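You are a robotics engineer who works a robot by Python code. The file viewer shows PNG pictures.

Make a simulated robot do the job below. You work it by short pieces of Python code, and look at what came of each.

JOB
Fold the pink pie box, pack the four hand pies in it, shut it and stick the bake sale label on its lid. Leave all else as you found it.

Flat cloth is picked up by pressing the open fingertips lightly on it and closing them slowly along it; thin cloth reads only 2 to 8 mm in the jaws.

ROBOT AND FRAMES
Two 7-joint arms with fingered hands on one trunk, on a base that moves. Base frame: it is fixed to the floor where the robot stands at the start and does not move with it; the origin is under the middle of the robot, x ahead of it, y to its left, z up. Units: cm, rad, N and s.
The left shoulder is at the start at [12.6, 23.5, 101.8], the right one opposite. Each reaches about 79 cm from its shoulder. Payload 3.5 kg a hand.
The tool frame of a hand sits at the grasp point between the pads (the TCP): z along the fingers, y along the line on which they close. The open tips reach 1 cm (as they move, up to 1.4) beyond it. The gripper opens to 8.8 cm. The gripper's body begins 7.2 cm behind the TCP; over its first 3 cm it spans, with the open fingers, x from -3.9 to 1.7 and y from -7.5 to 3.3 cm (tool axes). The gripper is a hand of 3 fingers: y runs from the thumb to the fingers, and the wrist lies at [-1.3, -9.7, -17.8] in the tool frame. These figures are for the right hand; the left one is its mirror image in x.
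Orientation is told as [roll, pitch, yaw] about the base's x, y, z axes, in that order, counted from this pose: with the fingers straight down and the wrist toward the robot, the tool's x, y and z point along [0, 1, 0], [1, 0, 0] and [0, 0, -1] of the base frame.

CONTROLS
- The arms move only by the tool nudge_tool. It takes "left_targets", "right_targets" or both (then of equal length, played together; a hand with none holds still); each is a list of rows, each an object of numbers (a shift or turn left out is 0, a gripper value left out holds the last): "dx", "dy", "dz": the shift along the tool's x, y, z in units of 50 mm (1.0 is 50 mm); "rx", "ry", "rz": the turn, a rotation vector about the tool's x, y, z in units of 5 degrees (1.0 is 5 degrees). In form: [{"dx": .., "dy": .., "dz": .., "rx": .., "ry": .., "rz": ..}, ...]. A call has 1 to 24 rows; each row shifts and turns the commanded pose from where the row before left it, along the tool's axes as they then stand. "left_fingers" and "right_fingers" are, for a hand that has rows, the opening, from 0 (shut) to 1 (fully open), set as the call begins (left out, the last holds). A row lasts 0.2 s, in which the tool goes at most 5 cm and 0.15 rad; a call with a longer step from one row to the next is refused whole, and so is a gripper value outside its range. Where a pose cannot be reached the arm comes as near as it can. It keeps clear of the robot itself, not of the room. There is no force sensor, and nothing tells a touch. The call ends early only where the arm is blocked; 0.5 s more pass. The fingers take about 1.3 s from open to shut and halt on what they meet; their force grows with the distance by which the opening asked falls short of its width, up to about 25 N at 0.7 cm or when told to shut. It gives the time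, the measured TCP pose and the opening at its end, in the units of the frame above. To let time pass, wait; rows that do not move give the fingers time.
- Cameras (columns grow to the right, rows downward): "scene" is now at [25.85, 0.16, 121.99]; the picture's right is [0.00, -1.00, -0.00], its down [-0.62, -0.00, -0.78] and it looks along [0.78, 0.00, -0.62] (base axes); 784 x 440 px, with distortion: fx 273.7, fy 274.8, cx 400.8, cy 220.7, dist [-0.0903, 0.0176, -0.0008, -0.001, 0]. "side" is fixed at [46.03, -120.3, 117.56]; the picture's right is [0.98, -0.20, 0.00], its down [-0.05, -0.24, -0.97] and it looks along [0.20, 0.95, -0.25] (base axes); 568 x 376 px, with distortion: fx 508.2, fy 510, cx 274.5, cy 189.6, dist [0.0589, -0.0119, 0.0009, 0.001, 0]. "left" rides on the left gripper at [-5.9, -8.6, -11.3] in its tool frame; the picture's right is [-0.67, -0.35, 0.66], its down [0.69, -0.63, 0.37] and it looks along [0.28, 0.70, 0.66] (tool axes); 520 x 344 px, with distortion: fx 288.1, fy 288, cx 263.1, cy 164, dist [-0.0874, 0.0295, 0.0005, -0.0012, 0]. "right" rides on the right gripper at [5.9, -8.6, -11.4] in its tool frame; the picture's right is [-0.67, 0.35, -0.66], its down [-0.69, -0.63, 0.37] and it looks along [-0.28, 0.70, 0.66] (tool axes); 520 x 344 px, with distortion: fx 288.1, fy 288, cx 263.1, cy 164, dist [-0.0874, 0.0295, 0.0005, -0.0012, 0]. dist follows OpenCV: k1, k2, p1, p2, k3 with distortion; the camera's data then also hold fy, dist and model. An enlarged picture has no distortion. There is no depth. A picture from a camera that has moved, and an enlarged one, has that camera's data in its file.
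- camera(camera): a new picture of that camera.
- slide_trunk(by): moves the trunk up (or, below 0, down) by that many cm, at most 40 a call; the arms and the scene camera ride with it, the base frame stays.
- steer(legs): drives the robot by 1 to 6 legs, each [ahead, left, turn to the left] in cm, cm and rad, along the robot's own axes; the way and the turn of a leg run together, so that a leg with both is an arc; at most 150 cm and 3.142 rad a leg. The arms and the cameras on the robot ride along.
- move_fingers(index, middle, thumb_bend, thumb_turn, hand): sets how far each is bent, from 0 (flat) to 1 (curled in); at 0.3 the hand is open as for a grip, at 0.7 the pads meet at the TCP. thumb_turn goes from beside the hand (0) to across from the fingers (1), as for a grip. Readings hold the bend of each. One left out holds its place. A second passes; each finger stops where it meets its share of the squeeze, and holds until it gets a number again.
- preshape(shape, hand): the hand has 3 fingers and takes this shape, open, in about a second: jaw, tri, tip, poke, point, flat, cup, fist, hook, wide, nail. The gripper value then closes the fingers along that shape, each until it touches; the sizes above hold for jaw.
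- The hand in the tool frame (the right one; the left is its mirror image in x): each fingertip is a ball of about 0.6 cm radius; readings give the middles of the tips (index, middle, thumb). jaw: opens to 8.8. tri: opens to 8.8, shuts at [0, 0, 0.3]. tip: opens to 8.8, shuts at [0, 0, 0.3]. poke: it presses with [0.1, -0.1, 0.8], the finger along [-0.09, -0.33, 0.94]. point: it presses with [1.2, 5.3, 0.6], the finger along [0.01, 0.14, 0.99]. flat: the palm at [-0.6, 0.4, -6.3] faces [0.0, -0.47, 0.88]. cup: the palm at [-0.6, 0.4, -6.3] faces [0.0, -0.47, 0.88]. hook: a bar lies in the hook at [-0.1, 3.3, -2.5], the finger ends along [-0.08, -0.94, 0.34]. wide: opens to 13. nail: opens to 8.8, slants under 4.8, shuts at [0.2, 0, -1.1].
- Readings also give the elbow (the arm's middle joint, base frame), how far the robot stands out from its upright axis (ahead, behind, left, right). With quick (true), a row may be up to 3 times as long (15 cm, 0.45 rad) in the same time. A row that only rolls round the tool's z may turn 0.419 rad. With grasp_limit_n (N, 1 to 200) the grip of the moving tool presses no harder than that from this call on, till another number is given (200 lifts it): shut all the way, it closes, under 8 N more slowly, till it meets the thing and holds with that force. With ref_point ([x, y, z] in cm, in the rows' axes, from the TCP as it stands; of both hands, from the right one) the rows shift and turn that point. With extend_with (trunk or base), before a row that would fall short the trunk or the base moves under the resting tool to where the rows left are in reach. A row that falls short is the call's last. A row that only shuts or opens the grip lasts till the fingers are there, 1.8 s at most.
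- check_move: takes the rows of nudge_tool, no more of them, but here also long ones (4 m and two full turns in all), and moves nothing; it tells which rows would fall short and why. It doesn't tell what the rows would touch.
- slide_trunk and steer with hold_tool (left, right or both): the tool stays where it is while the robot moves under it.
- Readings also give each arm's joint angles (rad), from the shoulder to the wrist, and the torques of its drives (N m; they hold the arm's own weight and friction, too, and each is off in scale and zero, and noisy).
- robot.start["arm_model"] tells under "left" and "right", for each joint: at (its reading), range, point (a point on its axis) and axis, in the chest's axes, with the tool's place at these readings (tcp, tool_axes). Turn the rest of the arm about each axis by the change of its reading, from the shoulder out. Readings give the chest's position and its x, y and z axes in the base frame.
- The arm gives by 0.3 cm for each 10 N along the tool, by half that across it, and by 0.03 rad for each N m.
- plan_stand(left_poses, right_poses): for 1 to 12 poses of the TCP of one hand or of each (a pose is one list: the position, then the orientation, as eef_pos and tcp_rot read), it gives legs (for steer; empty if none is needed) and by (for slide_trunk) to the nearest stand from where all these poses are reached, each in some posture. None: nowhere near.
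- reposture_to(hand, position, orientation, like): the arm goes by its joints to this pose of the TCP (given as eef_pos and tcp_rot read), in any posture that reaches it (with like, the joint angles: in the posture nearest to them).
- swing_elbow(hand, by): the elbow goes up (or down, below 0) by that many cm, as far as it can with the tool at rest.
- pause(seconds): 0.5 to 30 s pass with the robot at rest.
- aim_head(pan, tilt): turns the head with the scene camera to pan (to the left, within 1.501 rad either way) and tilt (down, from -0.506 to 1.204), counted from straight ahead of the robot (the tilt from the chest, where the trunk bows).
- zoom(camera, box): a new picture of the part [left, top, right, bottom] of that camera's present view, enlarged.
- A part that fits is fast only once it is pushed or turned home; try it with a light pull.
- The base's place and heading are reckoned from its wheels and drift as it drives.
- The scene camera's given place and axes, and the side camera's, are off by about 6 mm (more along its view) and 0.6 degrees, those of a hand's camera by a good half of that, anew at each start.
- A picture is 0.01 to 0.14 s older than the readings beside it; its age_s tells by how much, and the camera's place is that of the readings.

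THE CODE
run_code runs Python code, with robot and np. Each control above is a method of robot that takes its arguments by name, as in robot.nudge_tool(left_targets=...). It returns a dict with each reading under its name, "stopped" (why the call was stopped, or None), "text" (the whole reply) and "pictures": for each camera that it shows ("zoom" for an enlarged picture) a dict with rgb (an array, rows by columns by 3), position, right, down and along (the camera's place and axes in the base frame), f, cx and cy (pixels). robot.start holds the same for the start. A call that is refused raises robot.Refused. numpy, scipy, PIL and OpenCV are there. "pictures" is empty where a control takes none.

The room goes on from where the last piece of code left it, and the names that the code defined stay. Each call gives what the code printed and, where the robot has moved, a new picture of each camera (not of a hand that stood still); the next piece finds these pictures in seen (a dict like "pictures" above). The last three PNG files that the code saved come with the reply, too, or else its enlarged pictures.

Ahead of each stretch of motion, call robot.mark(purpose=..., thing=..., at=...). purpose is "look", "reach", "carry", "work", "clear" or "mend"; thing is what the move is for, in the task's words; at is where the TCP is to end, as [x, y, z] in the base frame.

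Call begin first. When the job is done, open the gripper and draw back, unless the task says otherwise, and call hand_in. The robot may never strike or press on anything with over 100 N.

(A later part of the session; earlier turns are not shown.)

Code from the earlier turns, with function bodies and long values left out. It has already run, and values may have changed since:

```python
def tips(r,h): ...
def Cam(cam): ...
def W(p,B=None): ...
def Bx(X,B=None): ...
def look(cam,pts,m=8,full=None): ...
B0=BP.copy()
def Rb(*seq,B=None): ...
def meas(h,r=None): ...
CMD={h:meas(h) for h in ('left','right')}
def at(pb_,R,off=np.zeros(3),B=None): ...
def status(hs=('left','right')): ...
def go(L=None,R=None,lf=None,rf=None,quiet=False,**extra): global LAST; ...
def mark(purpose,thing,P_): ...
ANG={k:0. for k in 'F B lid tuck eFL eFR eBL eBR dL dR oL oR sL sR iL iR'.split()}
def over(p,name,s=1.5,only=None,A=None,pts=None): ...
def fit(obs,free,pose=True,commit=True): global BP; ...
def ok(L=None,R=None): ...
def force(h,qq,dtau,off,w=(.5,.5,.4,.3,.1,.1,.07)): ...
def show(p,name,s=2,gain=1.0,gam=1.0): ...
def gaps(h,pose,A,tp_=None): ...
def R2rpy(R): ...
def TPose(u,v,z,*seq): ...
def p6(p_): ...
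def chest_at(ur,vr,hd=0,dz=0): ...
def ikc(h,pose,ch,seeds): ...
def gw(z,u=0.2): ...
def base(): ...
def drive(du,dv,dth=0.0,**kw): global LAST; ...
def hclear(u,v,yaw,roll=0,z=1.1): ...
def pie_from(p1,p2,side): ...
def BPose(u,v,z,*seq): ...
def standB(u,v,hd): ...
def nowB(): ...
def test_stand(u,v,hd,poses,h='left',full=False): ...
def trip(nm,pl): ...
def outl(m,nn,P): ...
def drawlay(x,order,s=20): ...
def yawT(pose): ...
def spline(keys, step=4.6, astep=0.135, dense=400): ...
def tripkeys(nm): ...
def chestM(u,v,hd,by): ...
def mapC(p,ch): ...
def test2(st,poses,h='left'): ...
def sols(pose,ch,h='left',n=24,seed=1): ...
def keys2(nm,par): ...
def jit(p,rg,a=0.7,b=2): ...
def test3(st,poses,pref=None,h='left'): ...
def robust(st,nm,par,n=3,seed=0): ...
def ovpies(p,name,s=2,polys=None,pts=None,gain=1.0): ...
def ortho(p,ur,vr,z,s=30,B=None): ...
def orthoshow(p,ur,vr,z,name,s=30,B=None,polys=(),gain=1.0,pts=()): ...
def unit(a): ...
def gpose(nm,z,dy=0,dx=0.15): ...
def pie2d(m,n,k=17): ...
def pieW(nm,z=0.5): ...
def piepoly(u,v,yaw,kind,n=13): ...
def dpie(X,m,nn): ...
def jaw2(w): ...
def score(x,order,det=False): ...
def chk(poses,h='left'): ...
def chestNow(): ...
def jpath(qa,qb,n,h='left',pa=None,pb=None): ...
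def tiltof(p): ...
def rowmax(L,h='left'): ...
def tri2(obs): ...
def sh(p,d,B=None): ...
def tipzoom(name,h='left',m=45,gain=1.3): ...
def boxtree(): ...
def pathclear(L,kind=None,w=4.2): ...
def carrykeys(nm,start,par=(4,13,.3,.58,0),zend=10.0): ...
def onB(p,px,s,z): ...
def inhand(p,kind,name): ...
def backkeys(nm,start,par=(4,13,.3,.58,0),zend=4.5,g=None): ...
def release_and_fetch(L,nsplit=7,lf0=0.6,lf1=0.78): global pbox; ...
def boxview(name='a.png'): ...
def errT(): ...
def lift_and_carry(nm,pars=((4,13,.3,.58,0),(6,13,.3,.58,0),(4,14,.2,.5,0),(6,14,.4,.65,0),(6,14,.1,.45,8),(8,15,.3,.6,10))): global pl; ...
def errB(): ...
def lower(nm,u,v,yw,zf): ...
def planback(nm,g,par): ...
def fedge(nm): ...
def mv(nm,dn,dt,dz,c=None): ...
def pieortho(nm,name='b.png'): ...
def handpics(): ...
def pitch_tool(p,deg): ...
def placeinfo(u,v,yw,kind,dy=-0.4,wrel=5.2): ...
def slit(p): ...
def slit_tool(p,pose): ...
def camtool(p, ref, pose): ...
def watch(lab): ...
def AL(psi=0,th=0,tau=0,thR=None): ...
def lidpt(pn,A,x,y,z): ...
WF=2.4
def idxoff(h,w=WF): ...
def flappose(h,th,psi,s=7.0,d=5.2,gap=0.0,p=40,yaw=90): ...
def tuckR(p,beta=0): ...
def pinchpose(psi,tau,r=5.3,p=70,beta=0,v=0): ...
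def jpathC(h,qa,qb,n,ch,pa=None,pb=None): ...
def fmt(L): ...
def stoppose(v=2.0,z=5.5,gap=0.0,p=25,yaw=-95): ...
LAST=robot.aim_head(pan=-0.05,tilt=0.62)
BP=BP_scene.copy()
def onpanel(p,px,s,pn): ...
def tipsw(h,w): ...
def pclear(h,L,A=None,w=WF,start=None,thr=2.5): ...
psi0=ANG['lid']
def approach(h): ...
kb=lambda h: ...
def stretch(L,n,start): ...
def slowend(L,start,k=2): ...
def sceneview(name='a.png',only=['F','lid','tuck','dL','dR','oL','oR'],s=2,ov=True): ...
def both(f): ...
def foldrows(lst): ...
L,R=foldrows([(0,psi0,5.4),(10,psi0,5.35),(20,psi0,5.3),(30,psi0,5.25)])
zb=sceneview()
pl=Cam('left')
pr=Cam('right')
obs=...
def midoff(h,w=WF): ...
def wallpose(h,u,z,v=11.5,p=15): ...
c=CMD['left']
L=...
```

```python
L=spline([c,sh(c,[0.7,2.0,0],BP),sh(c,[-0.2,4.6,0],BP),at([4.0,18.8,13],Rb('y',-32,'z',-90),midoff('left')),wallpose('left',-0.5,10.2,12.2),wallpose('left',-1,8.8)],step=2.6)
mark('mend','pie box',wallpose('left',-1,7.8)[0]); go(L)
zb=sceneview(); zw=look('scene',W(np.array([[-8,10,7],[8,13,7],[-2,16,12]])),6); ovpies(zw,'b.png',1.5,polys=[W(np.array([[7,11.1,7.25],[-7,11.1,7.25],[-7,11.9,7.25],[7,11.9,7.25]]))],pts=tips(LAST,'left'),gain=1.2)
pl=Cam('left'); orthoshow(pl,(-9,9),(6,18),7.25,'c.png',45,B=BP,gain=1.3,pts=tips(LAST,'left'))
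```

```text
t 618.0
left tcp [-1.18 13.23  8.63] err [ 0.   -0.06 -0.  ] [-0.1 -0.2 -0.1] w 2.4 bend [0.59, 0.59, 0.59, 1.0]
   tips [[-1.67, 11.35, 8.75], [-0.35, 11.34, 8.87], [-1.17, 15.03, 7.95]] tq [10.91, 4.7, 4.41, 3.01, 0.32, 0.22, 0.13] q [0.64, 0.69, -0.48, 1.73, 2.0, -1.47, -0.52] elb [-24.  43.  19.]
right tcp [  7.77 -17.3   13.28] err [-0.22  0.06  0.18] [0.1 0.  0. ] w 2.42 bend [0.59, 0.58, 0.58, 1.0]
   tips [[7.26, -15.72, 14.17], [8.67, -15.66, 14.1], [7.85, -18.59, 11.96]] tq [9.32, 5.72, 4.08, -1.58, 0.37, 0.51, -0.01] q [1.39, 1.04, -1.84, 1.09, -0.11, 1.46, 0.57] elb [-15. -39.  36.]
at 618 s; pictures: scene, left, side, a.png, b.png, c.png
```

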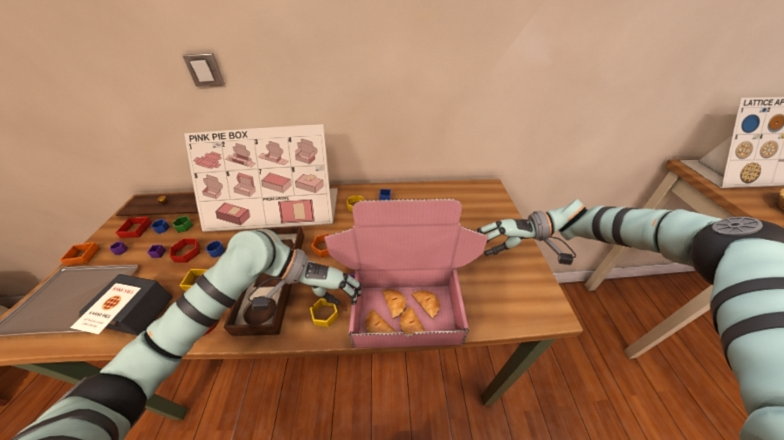

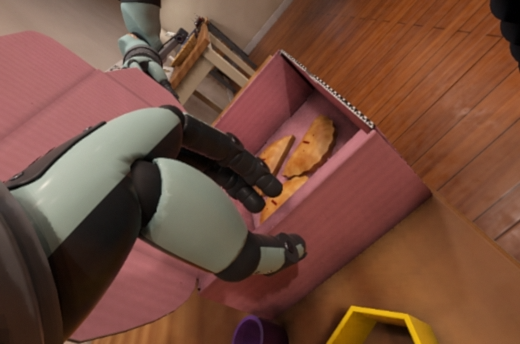

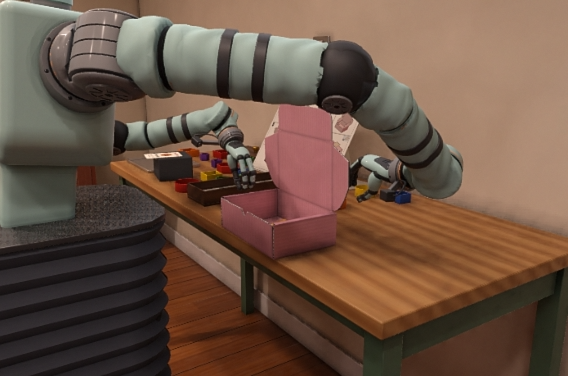

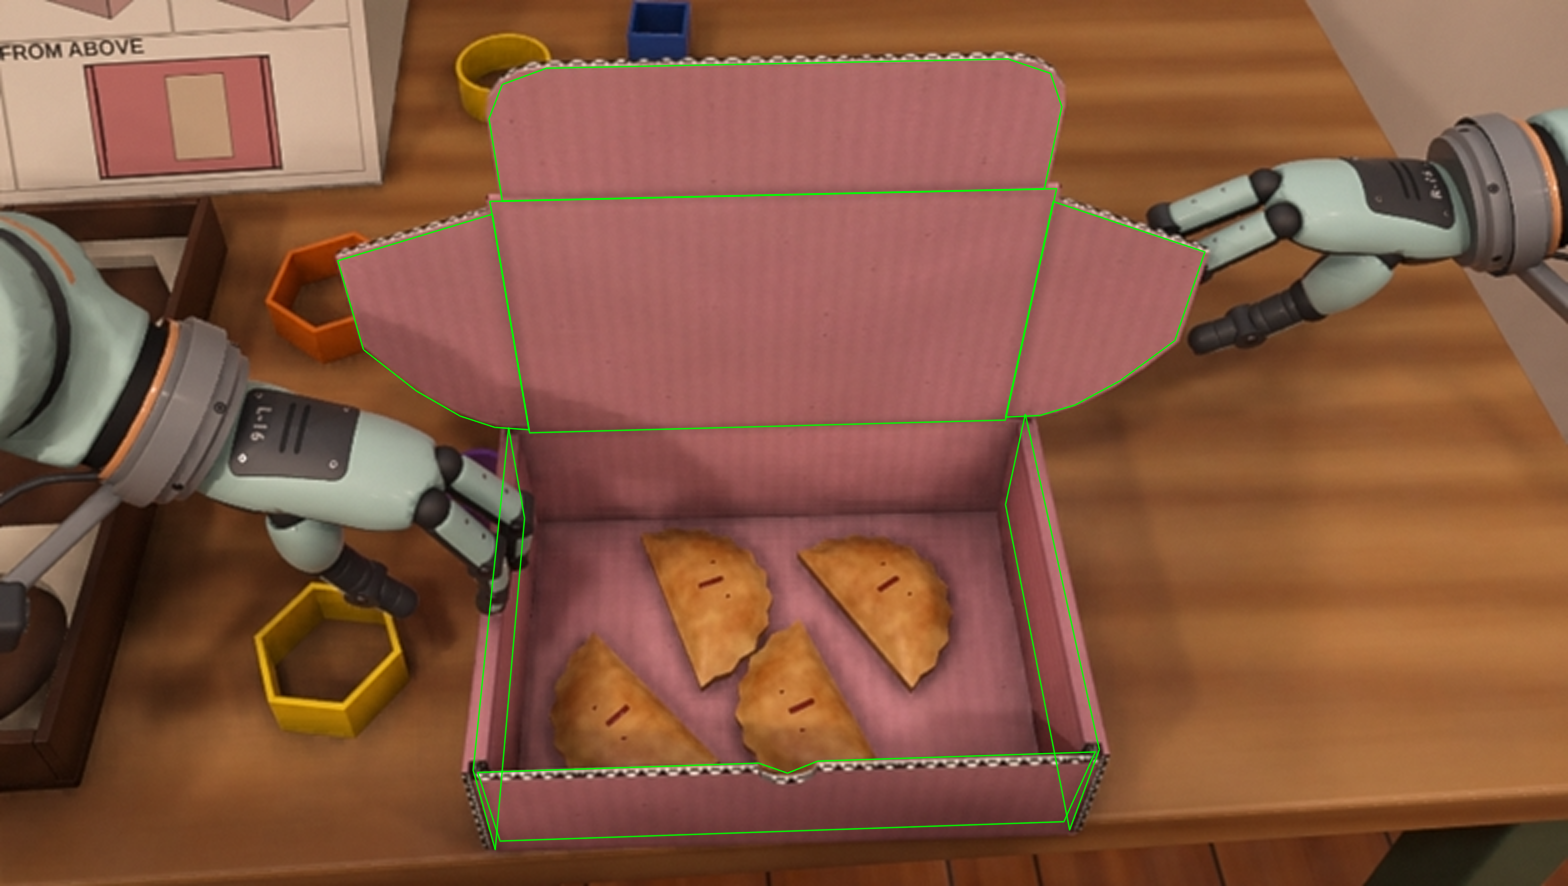

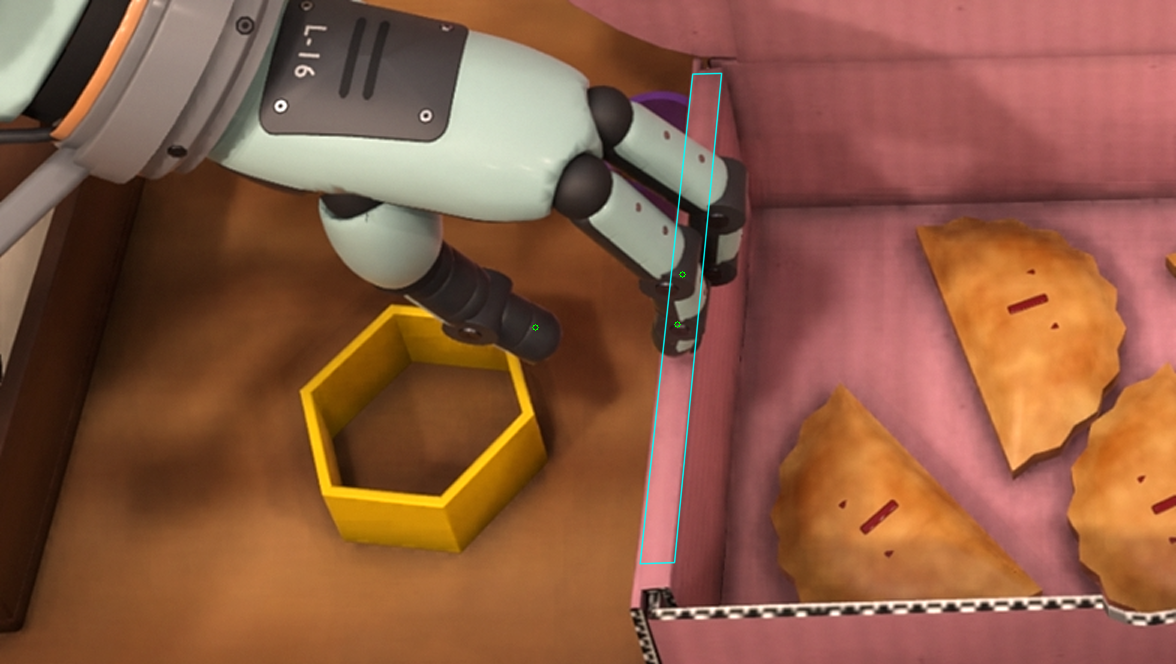

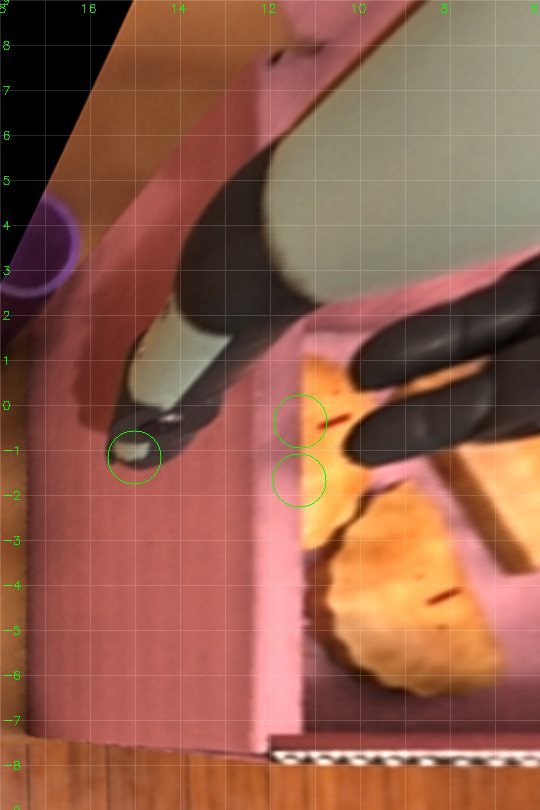

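```python
tq0=np.array(LAST['left_joint torques'])
L=[wallpose('left',-0.85,8.1,11.72),wallpose('left',-0.85,7.35,11.72)]
go(L); print(LAST['left_fingertips'])
zw=look('scene',W(np.array([[-8,10,7],[8,13,7],[-2,16,12]])),6); ovpies(zw,'b.png',1.5,polys=[],pts=tips(LAST,'left'),gain=1.2)
```

```text
t 618.8
left tcp [-1.04 13.58  7.82] err [-0.01  0.07  0.64] [-0.6 -0.2 -0.1] w 2.49 bend [0.59, 0.59, 0.59, 1.0]
   tips [[-1.55, 11.8, 7.97], [-0.21, 11.68, 8.08], [-1.03, 15.36, 7.12]] tq [5.83, 4.8, 0.87, 0.65, -0.97, -1.12, -0.08] q [0.62, 0.68, -0.48, 1.7, 2.0, -1.46, -0.56] elb [-24.  43.  18.]
right tcp [  7.73 -17.29  13.21] err [-0.26  0.08  0.11] [ 0. -0.  0.] w 2.47 bend [0.59, 0.58, 0.58, 1.0]
   tips [[7.22, -15.7, 14.1], [8.63, -15.64, 14.03], [7.81, -18.58, 11.89]] tq [9.18, 4.97, 3.89, -1.5, 0.31, 0.63, 0.01] q [1.39, 1.03, -1.84, 1.09, -0.11, 1.46, 0.57] elb [-15. -39.  37.]
[[-0.5, 1.75, 0.33], [0.84, 1.89, 0.26], [0.01, -1.91, 0.19]]
at 619 s; pictures: scene, left, side, b.png
```

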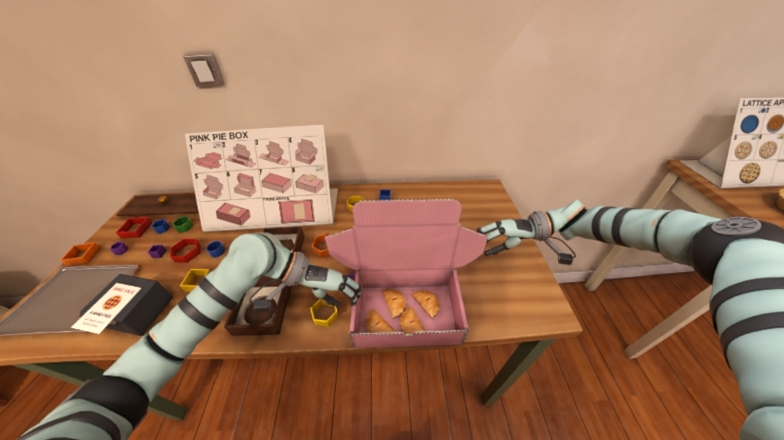

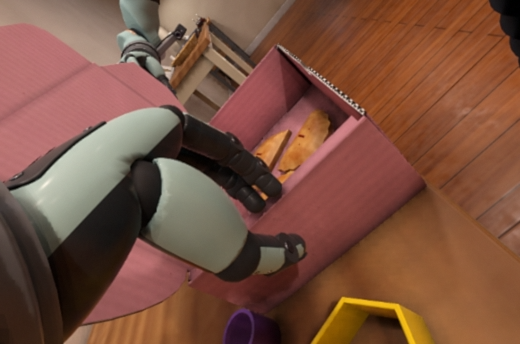

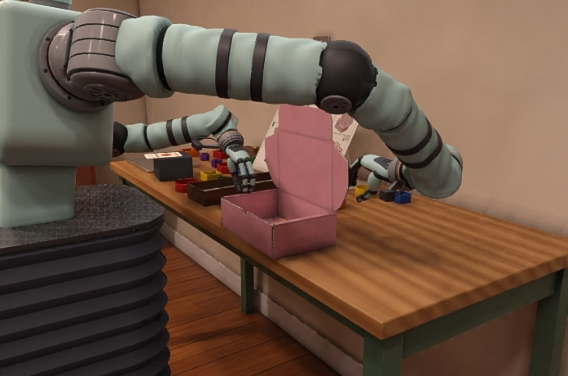

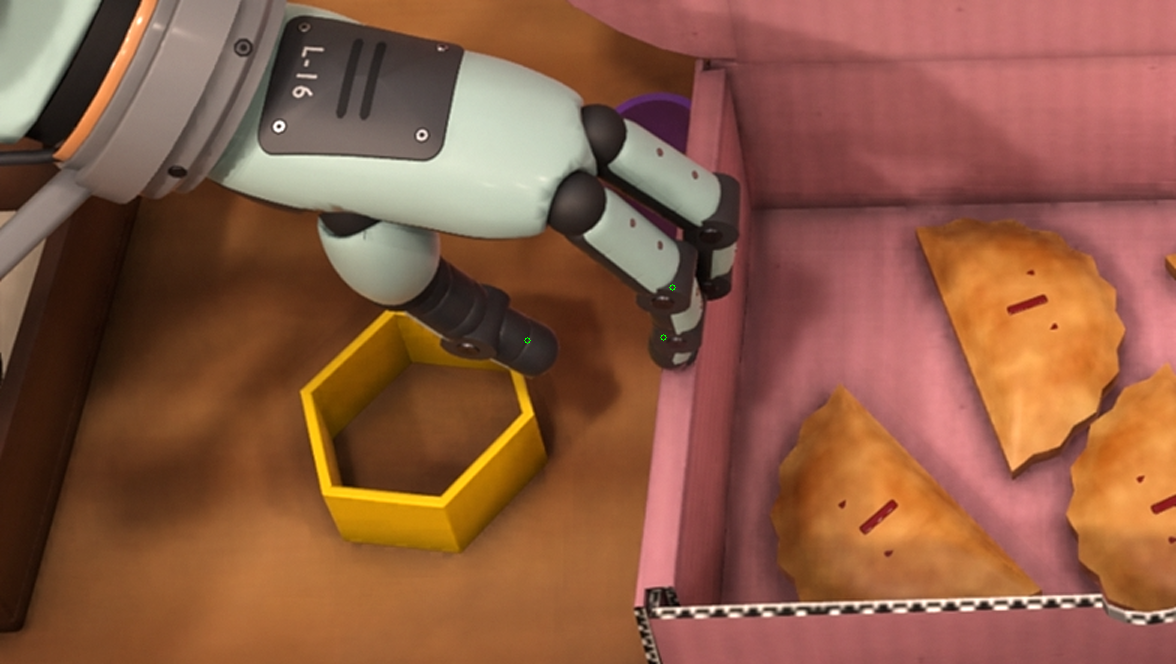

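```python
R=[flappose('right',th,2,s=s_,d=d_) for th,s_,d_ in [(12,6.7,5.2),(22,6.4,5.2),(33,6.3,5.2),(45,6.3,5.15),(57,6.3,5.1)]]
print(chk(R,'right'))
mark('work','pie box dust flaps',flappose('right',102,2)[0]); go(None,R); zb=sceneview()
```

```text
ok
t 620.2
left tcp [-1.02 13.52  7.78] err [0.02 0.02 0.6 ] [-0.8 -0.2 -0.2] w 2.43 bend [0.58, 0.59, 0.59, 1.0]
   tips [[-1.57, 11.58, 7.92], [-0.18, 11.66, 7.89], [-1.0, 15.31, 7.08]] tq [6.44, 6.25, 0.99, 0.57, -1.12, -1.0, -0.05] q [0.62, 0.68, -0.48, 1.7, 2.0, -1.46, -0.56] elb [-24.  43.  18.]
right tcp [  4.06 -15.85  12.15] err [-0.08 -0.18 -0.08] [0.  0.1 0. ] w 2.51 bend [0.6, 0.58, 0.58, 1.0]
   tips [[3.57, -14.39, 13.01], [4.93, -14.18, 12.97], [4.15, -17.13, 10.83]] tq [9.0, 4.24, 4.38, -0.58, 0.27, 0.76, 0.02] q [1.38, 1.12, -1.83, 1.31, -0.07, 1.31, 0.56] elb [-17. -41.  37.]
at 620 s; pictures: scene, right, side, a.png
```

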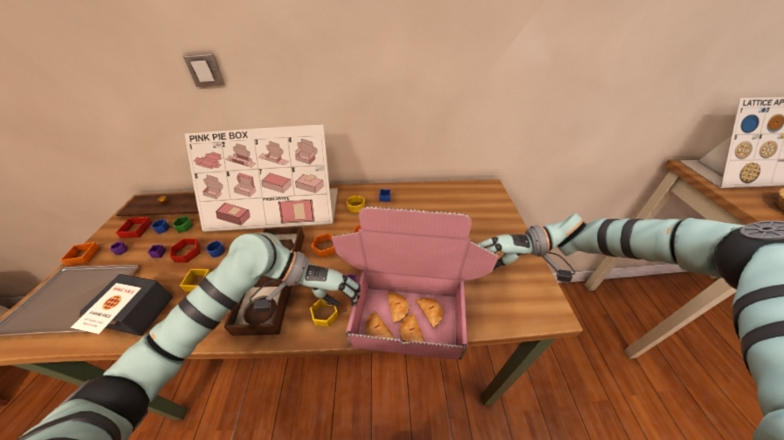

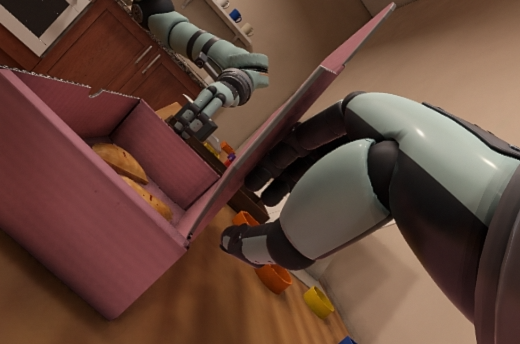

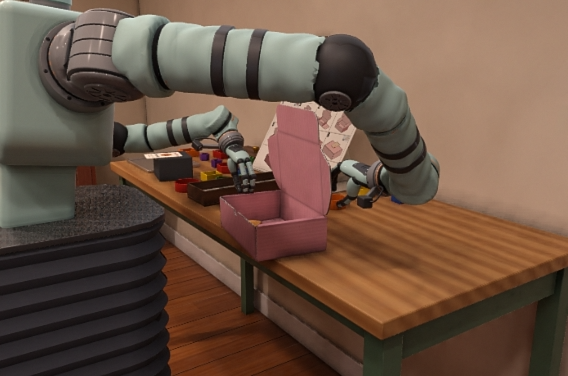

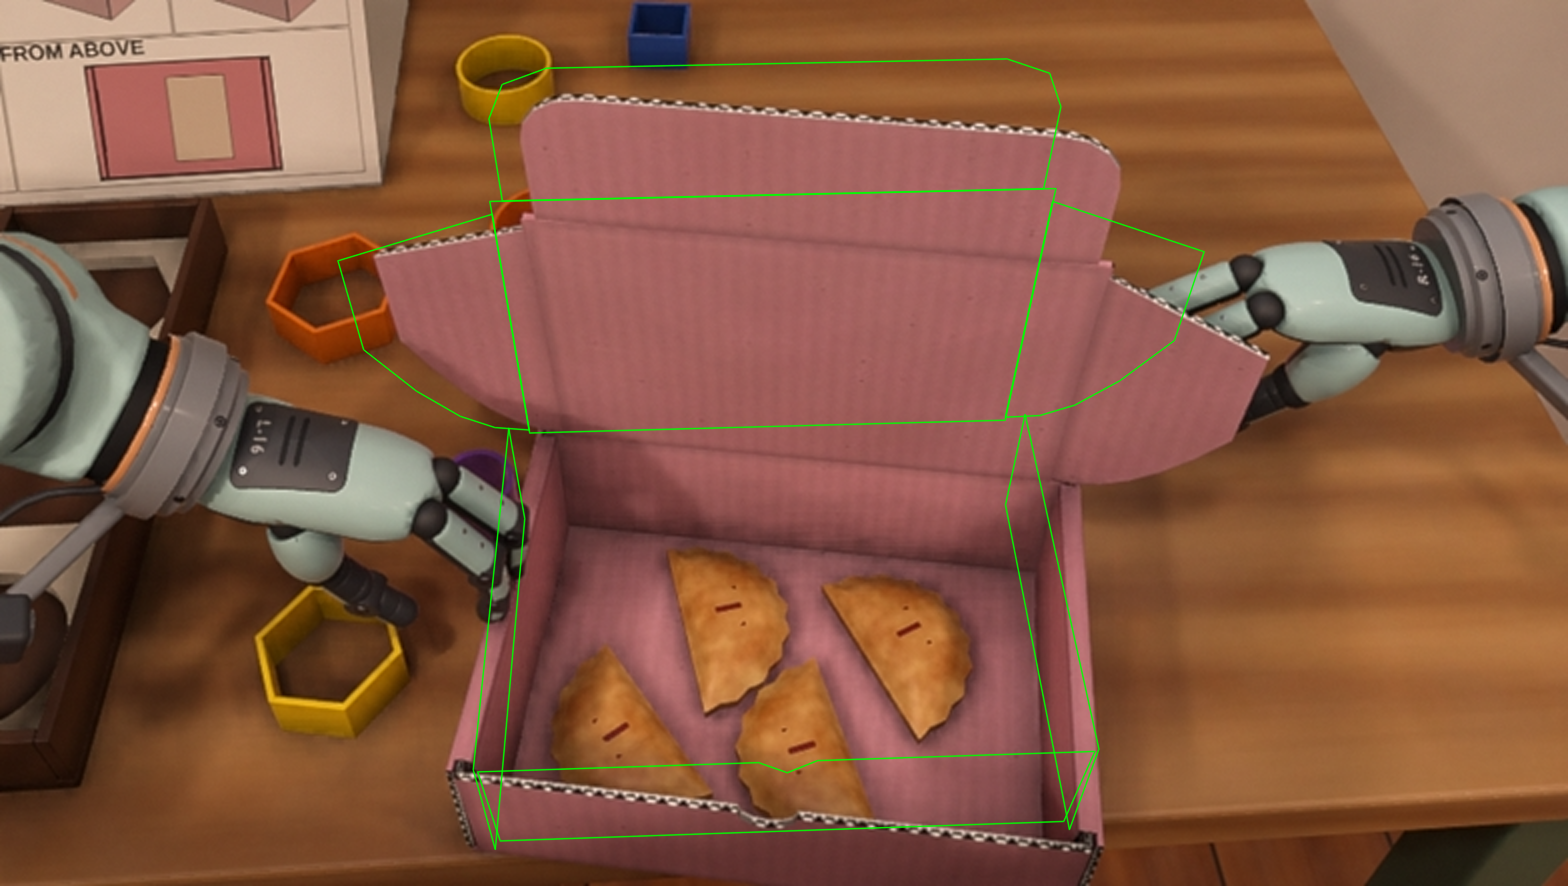

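```python
pl=Cam('left'); pr=Cam('right')
obs=[(zb,2,[('dL',(26.8,16.9,0),(375,255)),('dL',(21.3,16.9,0),(400,341)),('dR',(26.8,-16.9,0),(1267,357)),('dR',(21.3,-16.9,0),(1233,439)),('oR',(-7.8,-18.95,-0.15),(1100,846)),('oL',(-7.8,18.95,-0.15),(450,769)),('lid',(14.72,10.72,0),(556,433)),('lid',(14.72,-10.72,0),(1058,482)),('lid',(29.6,10.8,0),(522,216)),('lid',(29.6,-10.75,0),(1111,264))]),
(pr,1,[('dR',(26.8,-16.9,0),(322,68)),('oR',(7.8,-11.9,-0.15),(111,321)),('oR',(7.8,-18.95,-0.15),(187,248))])]
BPa=BP.copy(); fit(obs,['lid','dL','dR']); over(pr,'b.png',2,only=['lid','tuck','dR','oR','F']); status()
print(Bx(W(np.array([[-7.8,12,0],[-7.8,-12,0],[7.8,12,0],[7.8,-12,0]])),B0).round(1))
print(gaps('right',meas('right'),ANG))
print(force('left',np.array(LAST['left_joint angles']),np.array(LAST['left_joint torques'])-tq0,midoff('left')))
zd=look('side',W(np.array([[u,v,z] for u in(-9,9) for v in(-17,17) for z in (0,22)])),5); show(zd,'c.png',2)
```

```text
pose in T [-9.94 12.12 -0.  ] rot -9.8 {'lid': 4.4, 'dL': 2.4, 'dR': 12.5} res [0.1  0.1  0.06 0.13 0.11 0.03 0.41 0.39 0.08 0.03 0.21 0.09 0.18]
left tcp [-1.29 13.85  7.78] err [0.01 0.02 0.6 ] [-0.7 -0.3 -0.2] w 2.43 bend [0.58, 0.59, 0.59, 1.0]
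   tips [[-1.55, 11.84, 7.92], [-0.18, 12.13, 7.89], [-1.54, 15.62, 7.08]] tq [6.44, 6.25, 0.99, 0.57, -1.12, -1.0, -0.05] q [0.62, 0.68, -0.48, 1.7, 2.0, -1.46, -0.56] elb [-28.  39.  18.]
right tcp [  8.07 -14.45  12.15] err [-0.06 -0.19 -0.08] [0.  0.1 0. ] w 2.51 bend [0.6, 0.58, 0.58, 1.0]
   tips [[7.37, -13.08, 13.01], [8.69, -12.68, 12.97], [8.36, -15.71, 10.83]] tq [9.0, 4.24, 4.38, -0.58, 0.27, 0.76, 0.02] q [1.38, 1.12, -1.83, 1.31, -0.07, 1.31, 0.56] elb [ -9. -42.  37.]
[[-15.6  25.3  -0. ]
 [-19.7   1.6  -0. ]
 [ -0.2  22.6  -0. ]
 [ -4.3  -1.   -0. ]]
{'index/dR': 0.2, 'palm/dR': 1.15, 'middle/dR': 1.39, 'thumb/dR': 1.45}
(array([-0.177, -0.253, 10.772]), array([-0.3 ,  0.69, -0.31,  0.1 ,  0.02,  0.07, -0.08]))
at 620 s; pictures: b.png, c.png
```

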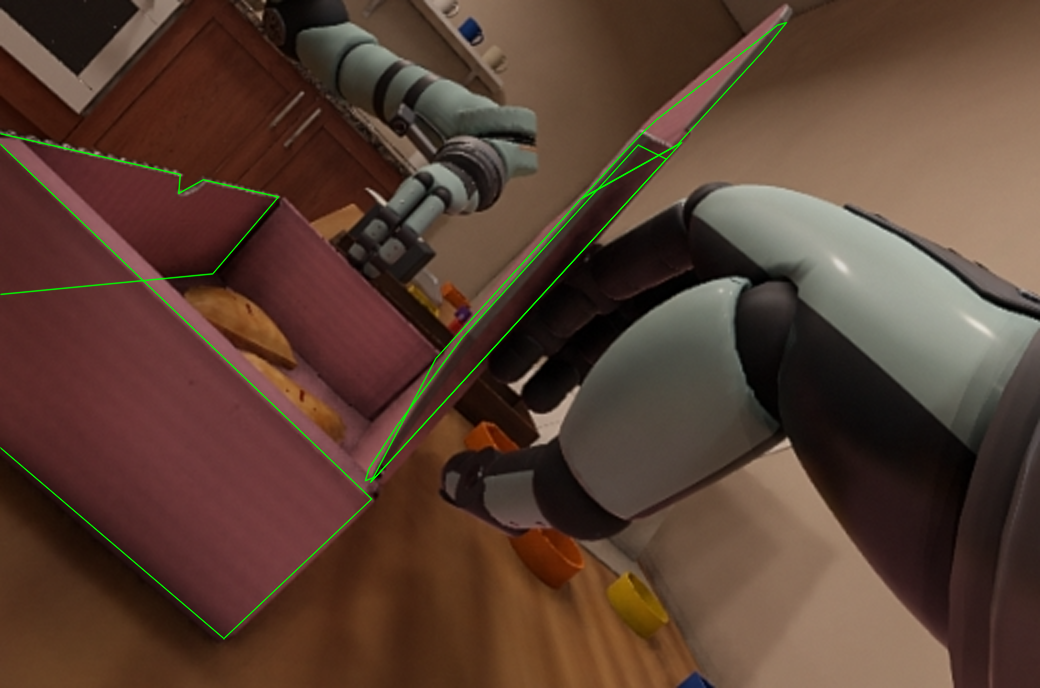

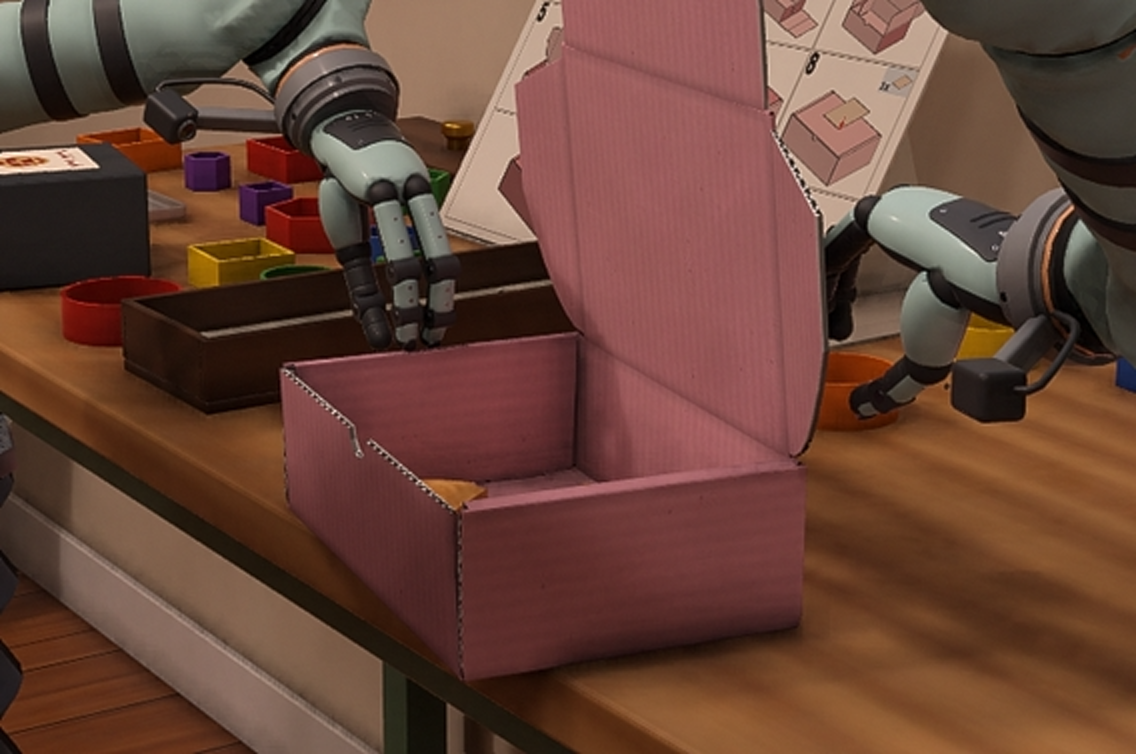

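```python
cL,cR_=CMD['left'],CMD['right']
R=[flappose('right',8,1,s=6.2,d=3.2,gap=0.35),flappose('right',8,0,s=6.3,d=5.4,gap=0.45)]
R=R+[R[-1]]*3
L=[cL,sh(cL,[0,0,0.3]),wallpose('left',-0.7,8.25,11.62),wallpose('left',-0.7,7.5,11.62),wallpose('left',-0.7,6.75,11.62)]
print(ok(L,R),[Bx(p[0]).round(1) for p in R[:2]],Bx(cR_[0]).round(1))
mark('mend','pie box',L[-1][0]); go(L,R); print(LAST['left_fingertips'])
print(force('left',np.array(LAST['left_joint angles']),np.array(LAST['left_joint torques'])-tq0,midoff('left')))
zb=sceneview(); tqR=np.array(LAST['right_joint torques'])
```

```text
check n=5: every row is in reach
True [array([  8.8, -15.6,  12.2]), array([  8.7, -17.8,  12.3])] [  8.1 -14.3  12.2]
t 622.4
left tcp [-0.83 13.39  7.7 ] err [ 0.06 -0.02  1.12] [-1.  -0.4 -0.1] w 2.46 bend [0.6, 0.58, 0.59, 1.0]
   tips [[-1.32, 11.7, 7.91], [0.09, 11.41, 7.94], [-0.81, 15.17, 6.99]] tq [1.21, 4.03, -4.48, -1.42, -2.56, -2.13, -0.18] q [0.7, 0.65, -0.51, 1.57, 2.14, -1.58, -0.67] elb [-26.  38.  19.]
right tcp [  8.78 -17.68  12.49] err [0.12 0.11 0.16] [-0.   0.2 -0. ] w 2.44 bend [0.58, 0.58, 0.58, 1.0]
   tips [[8.26, -15.99, 13.47], [9.65, -16.02, 13.31], [8.87, -18.96, 11.18]] tq [8.28, 6.29, 4.43, -0.74, 0.36, 0.41, 0.0] q [1.33, 1.22, -1.81, 1.38, 0.02, 1.21, 0.57] elb [-11. -45.  37.]
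[[-0.49, 1.69, 0.26], [0.92, 1.97, 0.32], [0.01, -1.91, 0.19]]
(array([ 1.878,  5.034, 25.549]), array([ 0.11,  0.44, -0.35, -0.19,  0.07,  0.02, -0.15]))
at 622 s; pictures: scene, right, left, side, a.png
```

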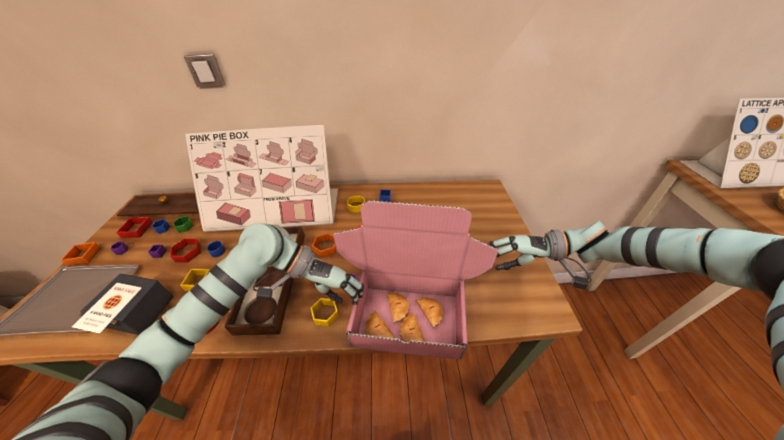

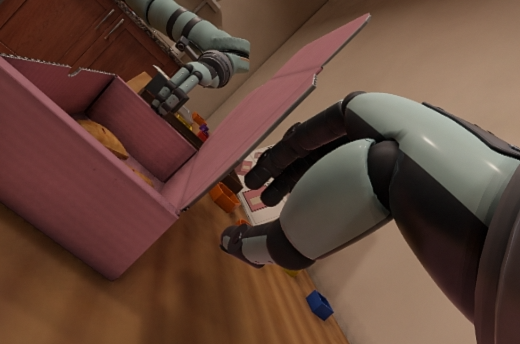

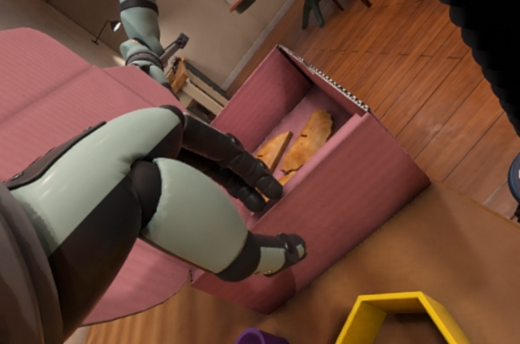

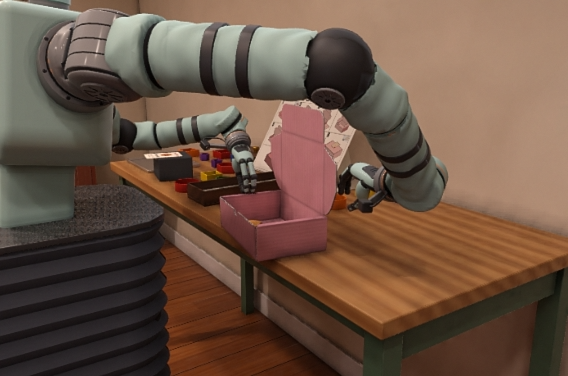

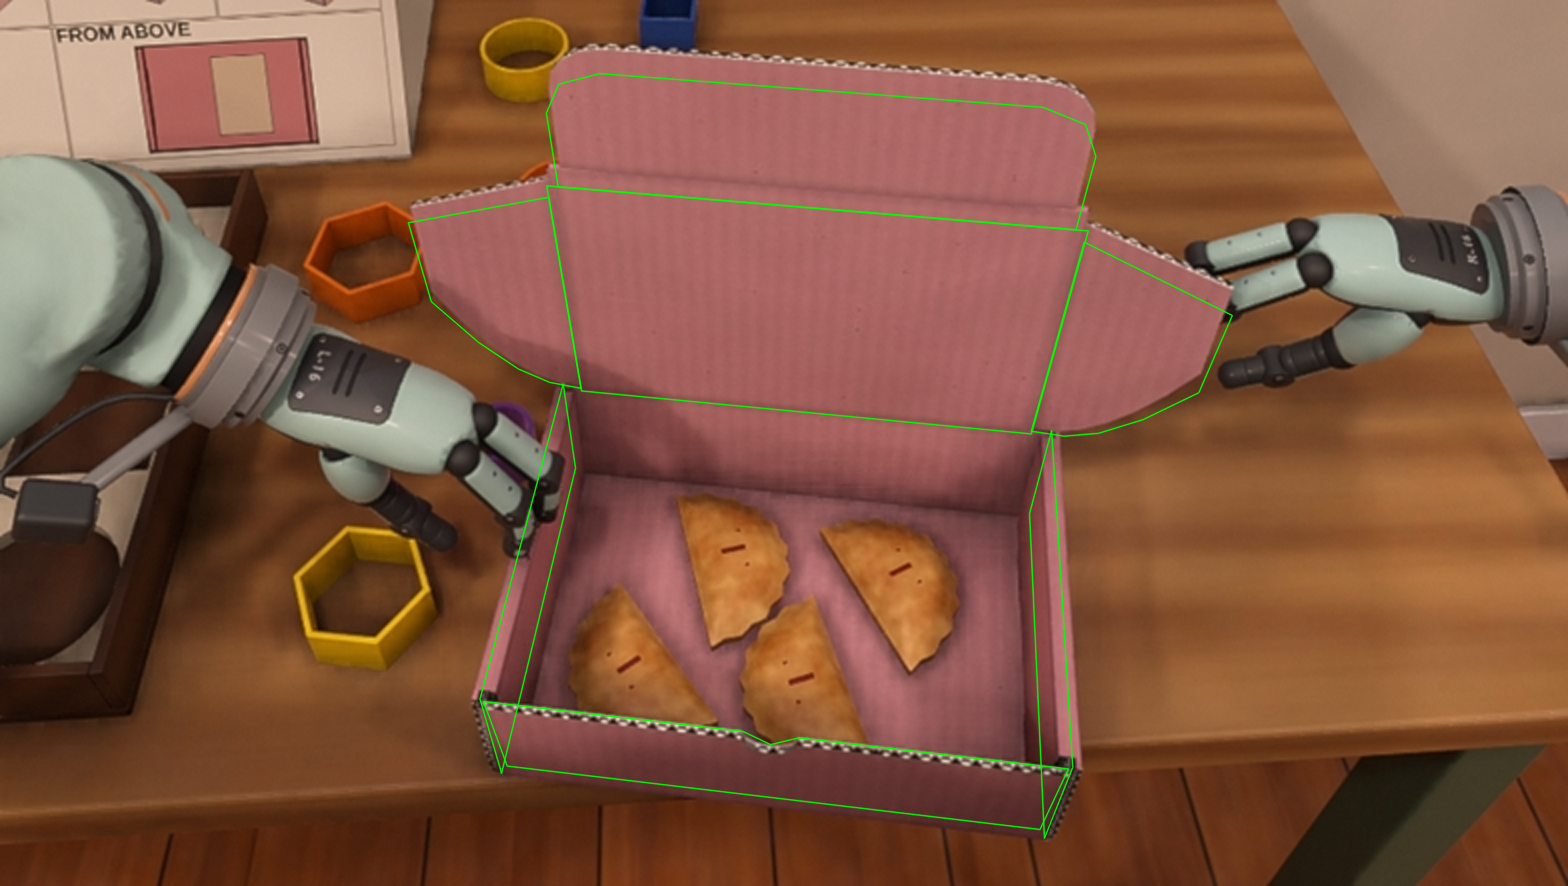

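```python
R=[flappose('right',th,ps_,s=s_,d=d_) for th,ps_,s_,d_ in [(10,1,6.3,5.4),(20,3,6.3,5.4),(30,4,6.3,5.35)]]
mark('work','pie box dust flaps',flappose('right',102,2)[0]); go(None,R); zb=sceneview()
print(force('right',np.array(LAST['right_joint angles']),np.array(LAST['right_joint torques'])-tqR,idxoff('right')))
```

```text
t 623.5
left tcp [-0.88 13.17  7.51] err [ 0.   -0.24  0.93] [-0.9 -0.7 -0.3] w 2.71 bend [0.58, 0.61, 0.58, 1.0]
   tips [[-1.46, 11.22, 7.79], [-0.05, 11.47, 7.78], [-0.85, 14.95, 6.8]] tq [2.43, 6.24, -2.06, -1.75, -2.9, -2.01, 0.02] q [0.7, 0.65, -0.51, 1.58, 2.13, -1.58, -0.68] elb [-26.  38.  19.]
right tcp [  5.74 -17.37  12.45] err [-0.02 -0.1   0.25] [ 0.2  0.2 -0.2] w 2.58 bend [0.6, 0.58, 0.58, 1.0]
   tips [[5.25, -15.86, 13.3], [6.61, -15.71, 13.27], [5.83, -18.65, 11.13]] tq [7.78, 4.7, 4.21, 0.24, 0.08, 0.83, 0.06] q [1.34, 1.29, -1.84, 1.54, 0.08, 1.11, 0.53] elb [-12. -47.  39.]
(array([ 2.671, -1.755, -0.037]), array([-0.1 , -0.54,  0.06, -0.36, -0.04,  0.06,  0.  ]))
at 624 s; pictures: scene, right, side, a.png
```

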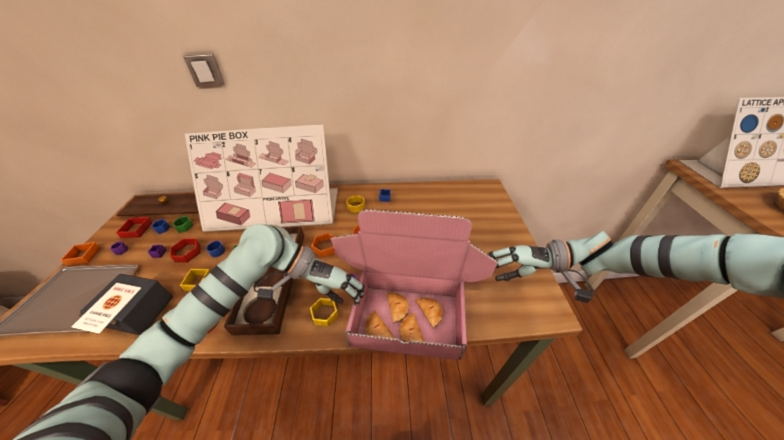

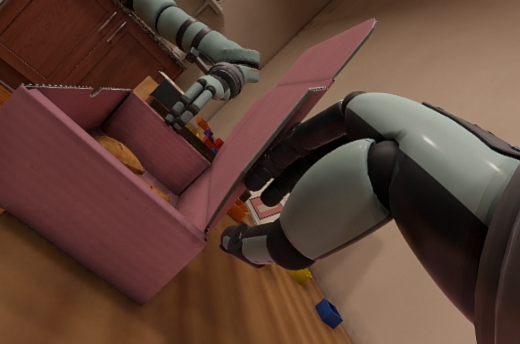

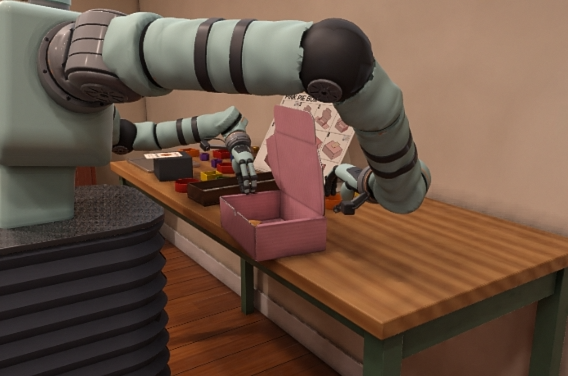

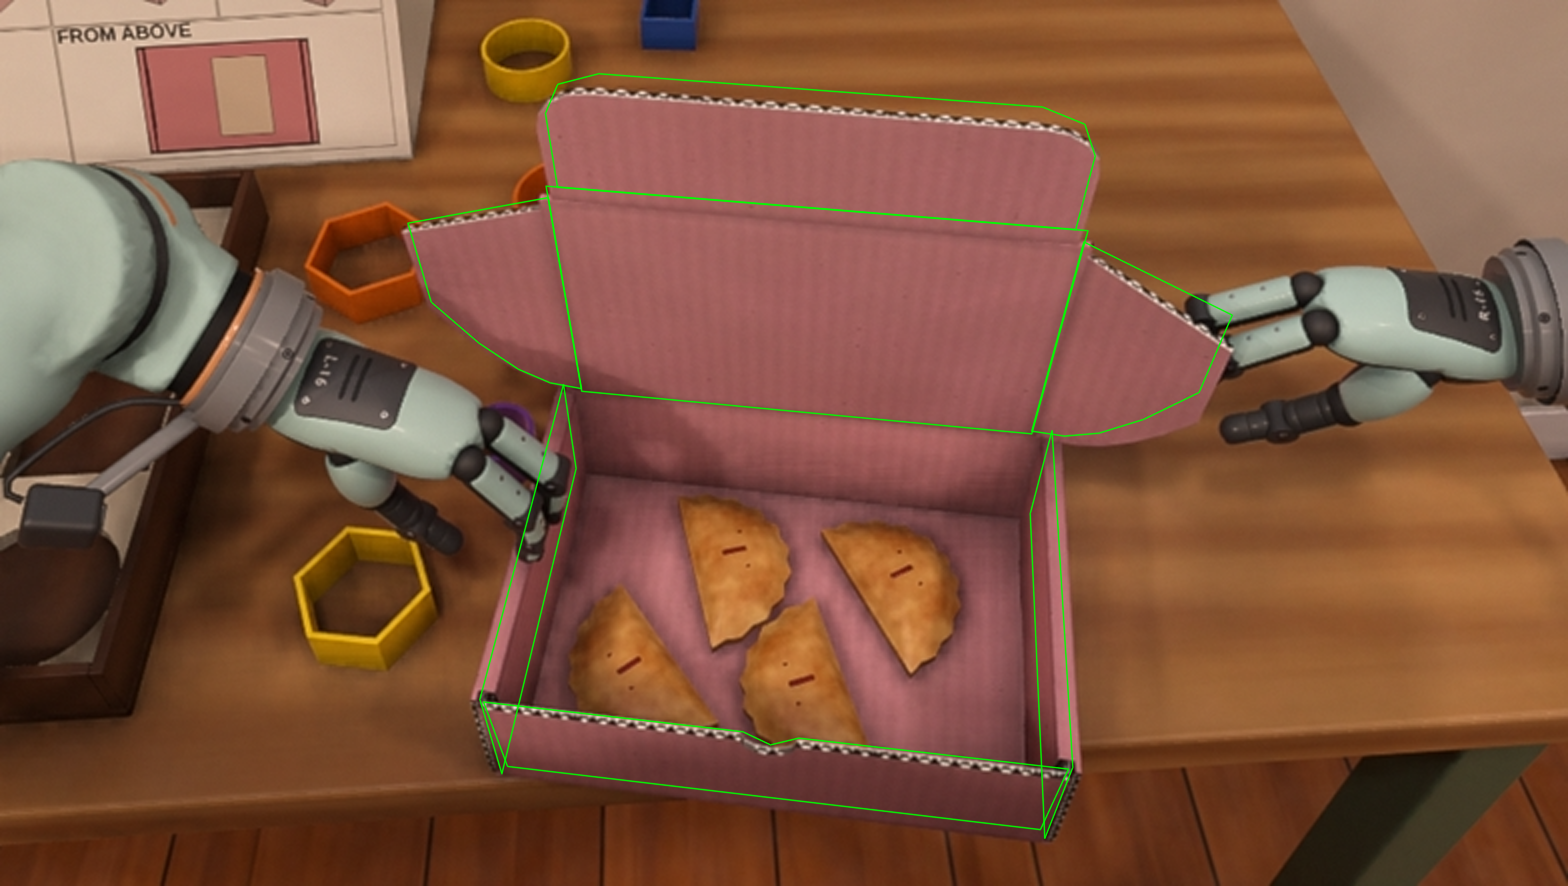

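```python
R=[flappose('right',th,ps_,s=s_,d=d_) for th,ps_,s_,d_ in [(41,6,6.3,5.3),(53,7,6.3,5.25),(66,7,6.3,5.2),(79,6,6.3,5.2),(91,5,6.3,5.2),(102,4,6.3,5.2)]]
L=[sh(CMD['left'],[0,0.25,0.1],BP)]
go(L,R); zb=sceneview(); print(force('right',np.array(LAST['right_joint angles']),np.array(LAST['right_joint torques'])-tqR,idxoff('right')))
```

```text
t 625.2
left tcp [-0.83 13.46  7.63] err [ 0.05 -0.19  0.95] [-0.9 -0.8 -0.3] w 2.54 bend [0.59, 0.58, 0.58, 1.0]
   tips [[-1.32, 11.61, 7.8], [0.13, 11.56, 7.92], [-0.8, 15.25, 6.92]] tq [2.62, 5.79, -2.12, -1.32, -2.47, -1.95, 0.01] q [0.7, 0.65, -0.51, 1.58, 2.13, -1.58, -0.68] elb [-26.  39.  19.]
right tcp [  2.38 -11.86  12.13] err [-0.19  0.05  0.13] [ 0.4  0.3 -0. ] w 2.51 bend [0.58, 0.61, 0.58, 1.0]
   tips [[1.95, -10.06, 13.04], [3.3, -10.45, 13.1], [2.48, -13.14, 10.81]] tq [7.7, 4.76, 5.04, 0.83, 0.31, 0.55, -0.03] q [1.32, 1.27, -1.79, 1.73, 0.2, 0.87, 0.54] elb [-12. -46.  38.]
(array([ 0.763, -4.094,  0.858]), array([-0.58,  0.4 ,  0.46,  0.24,  0.01, -0.03, -0.06]))
at 625 s; pictures: scene, right, left, side, a.png
```

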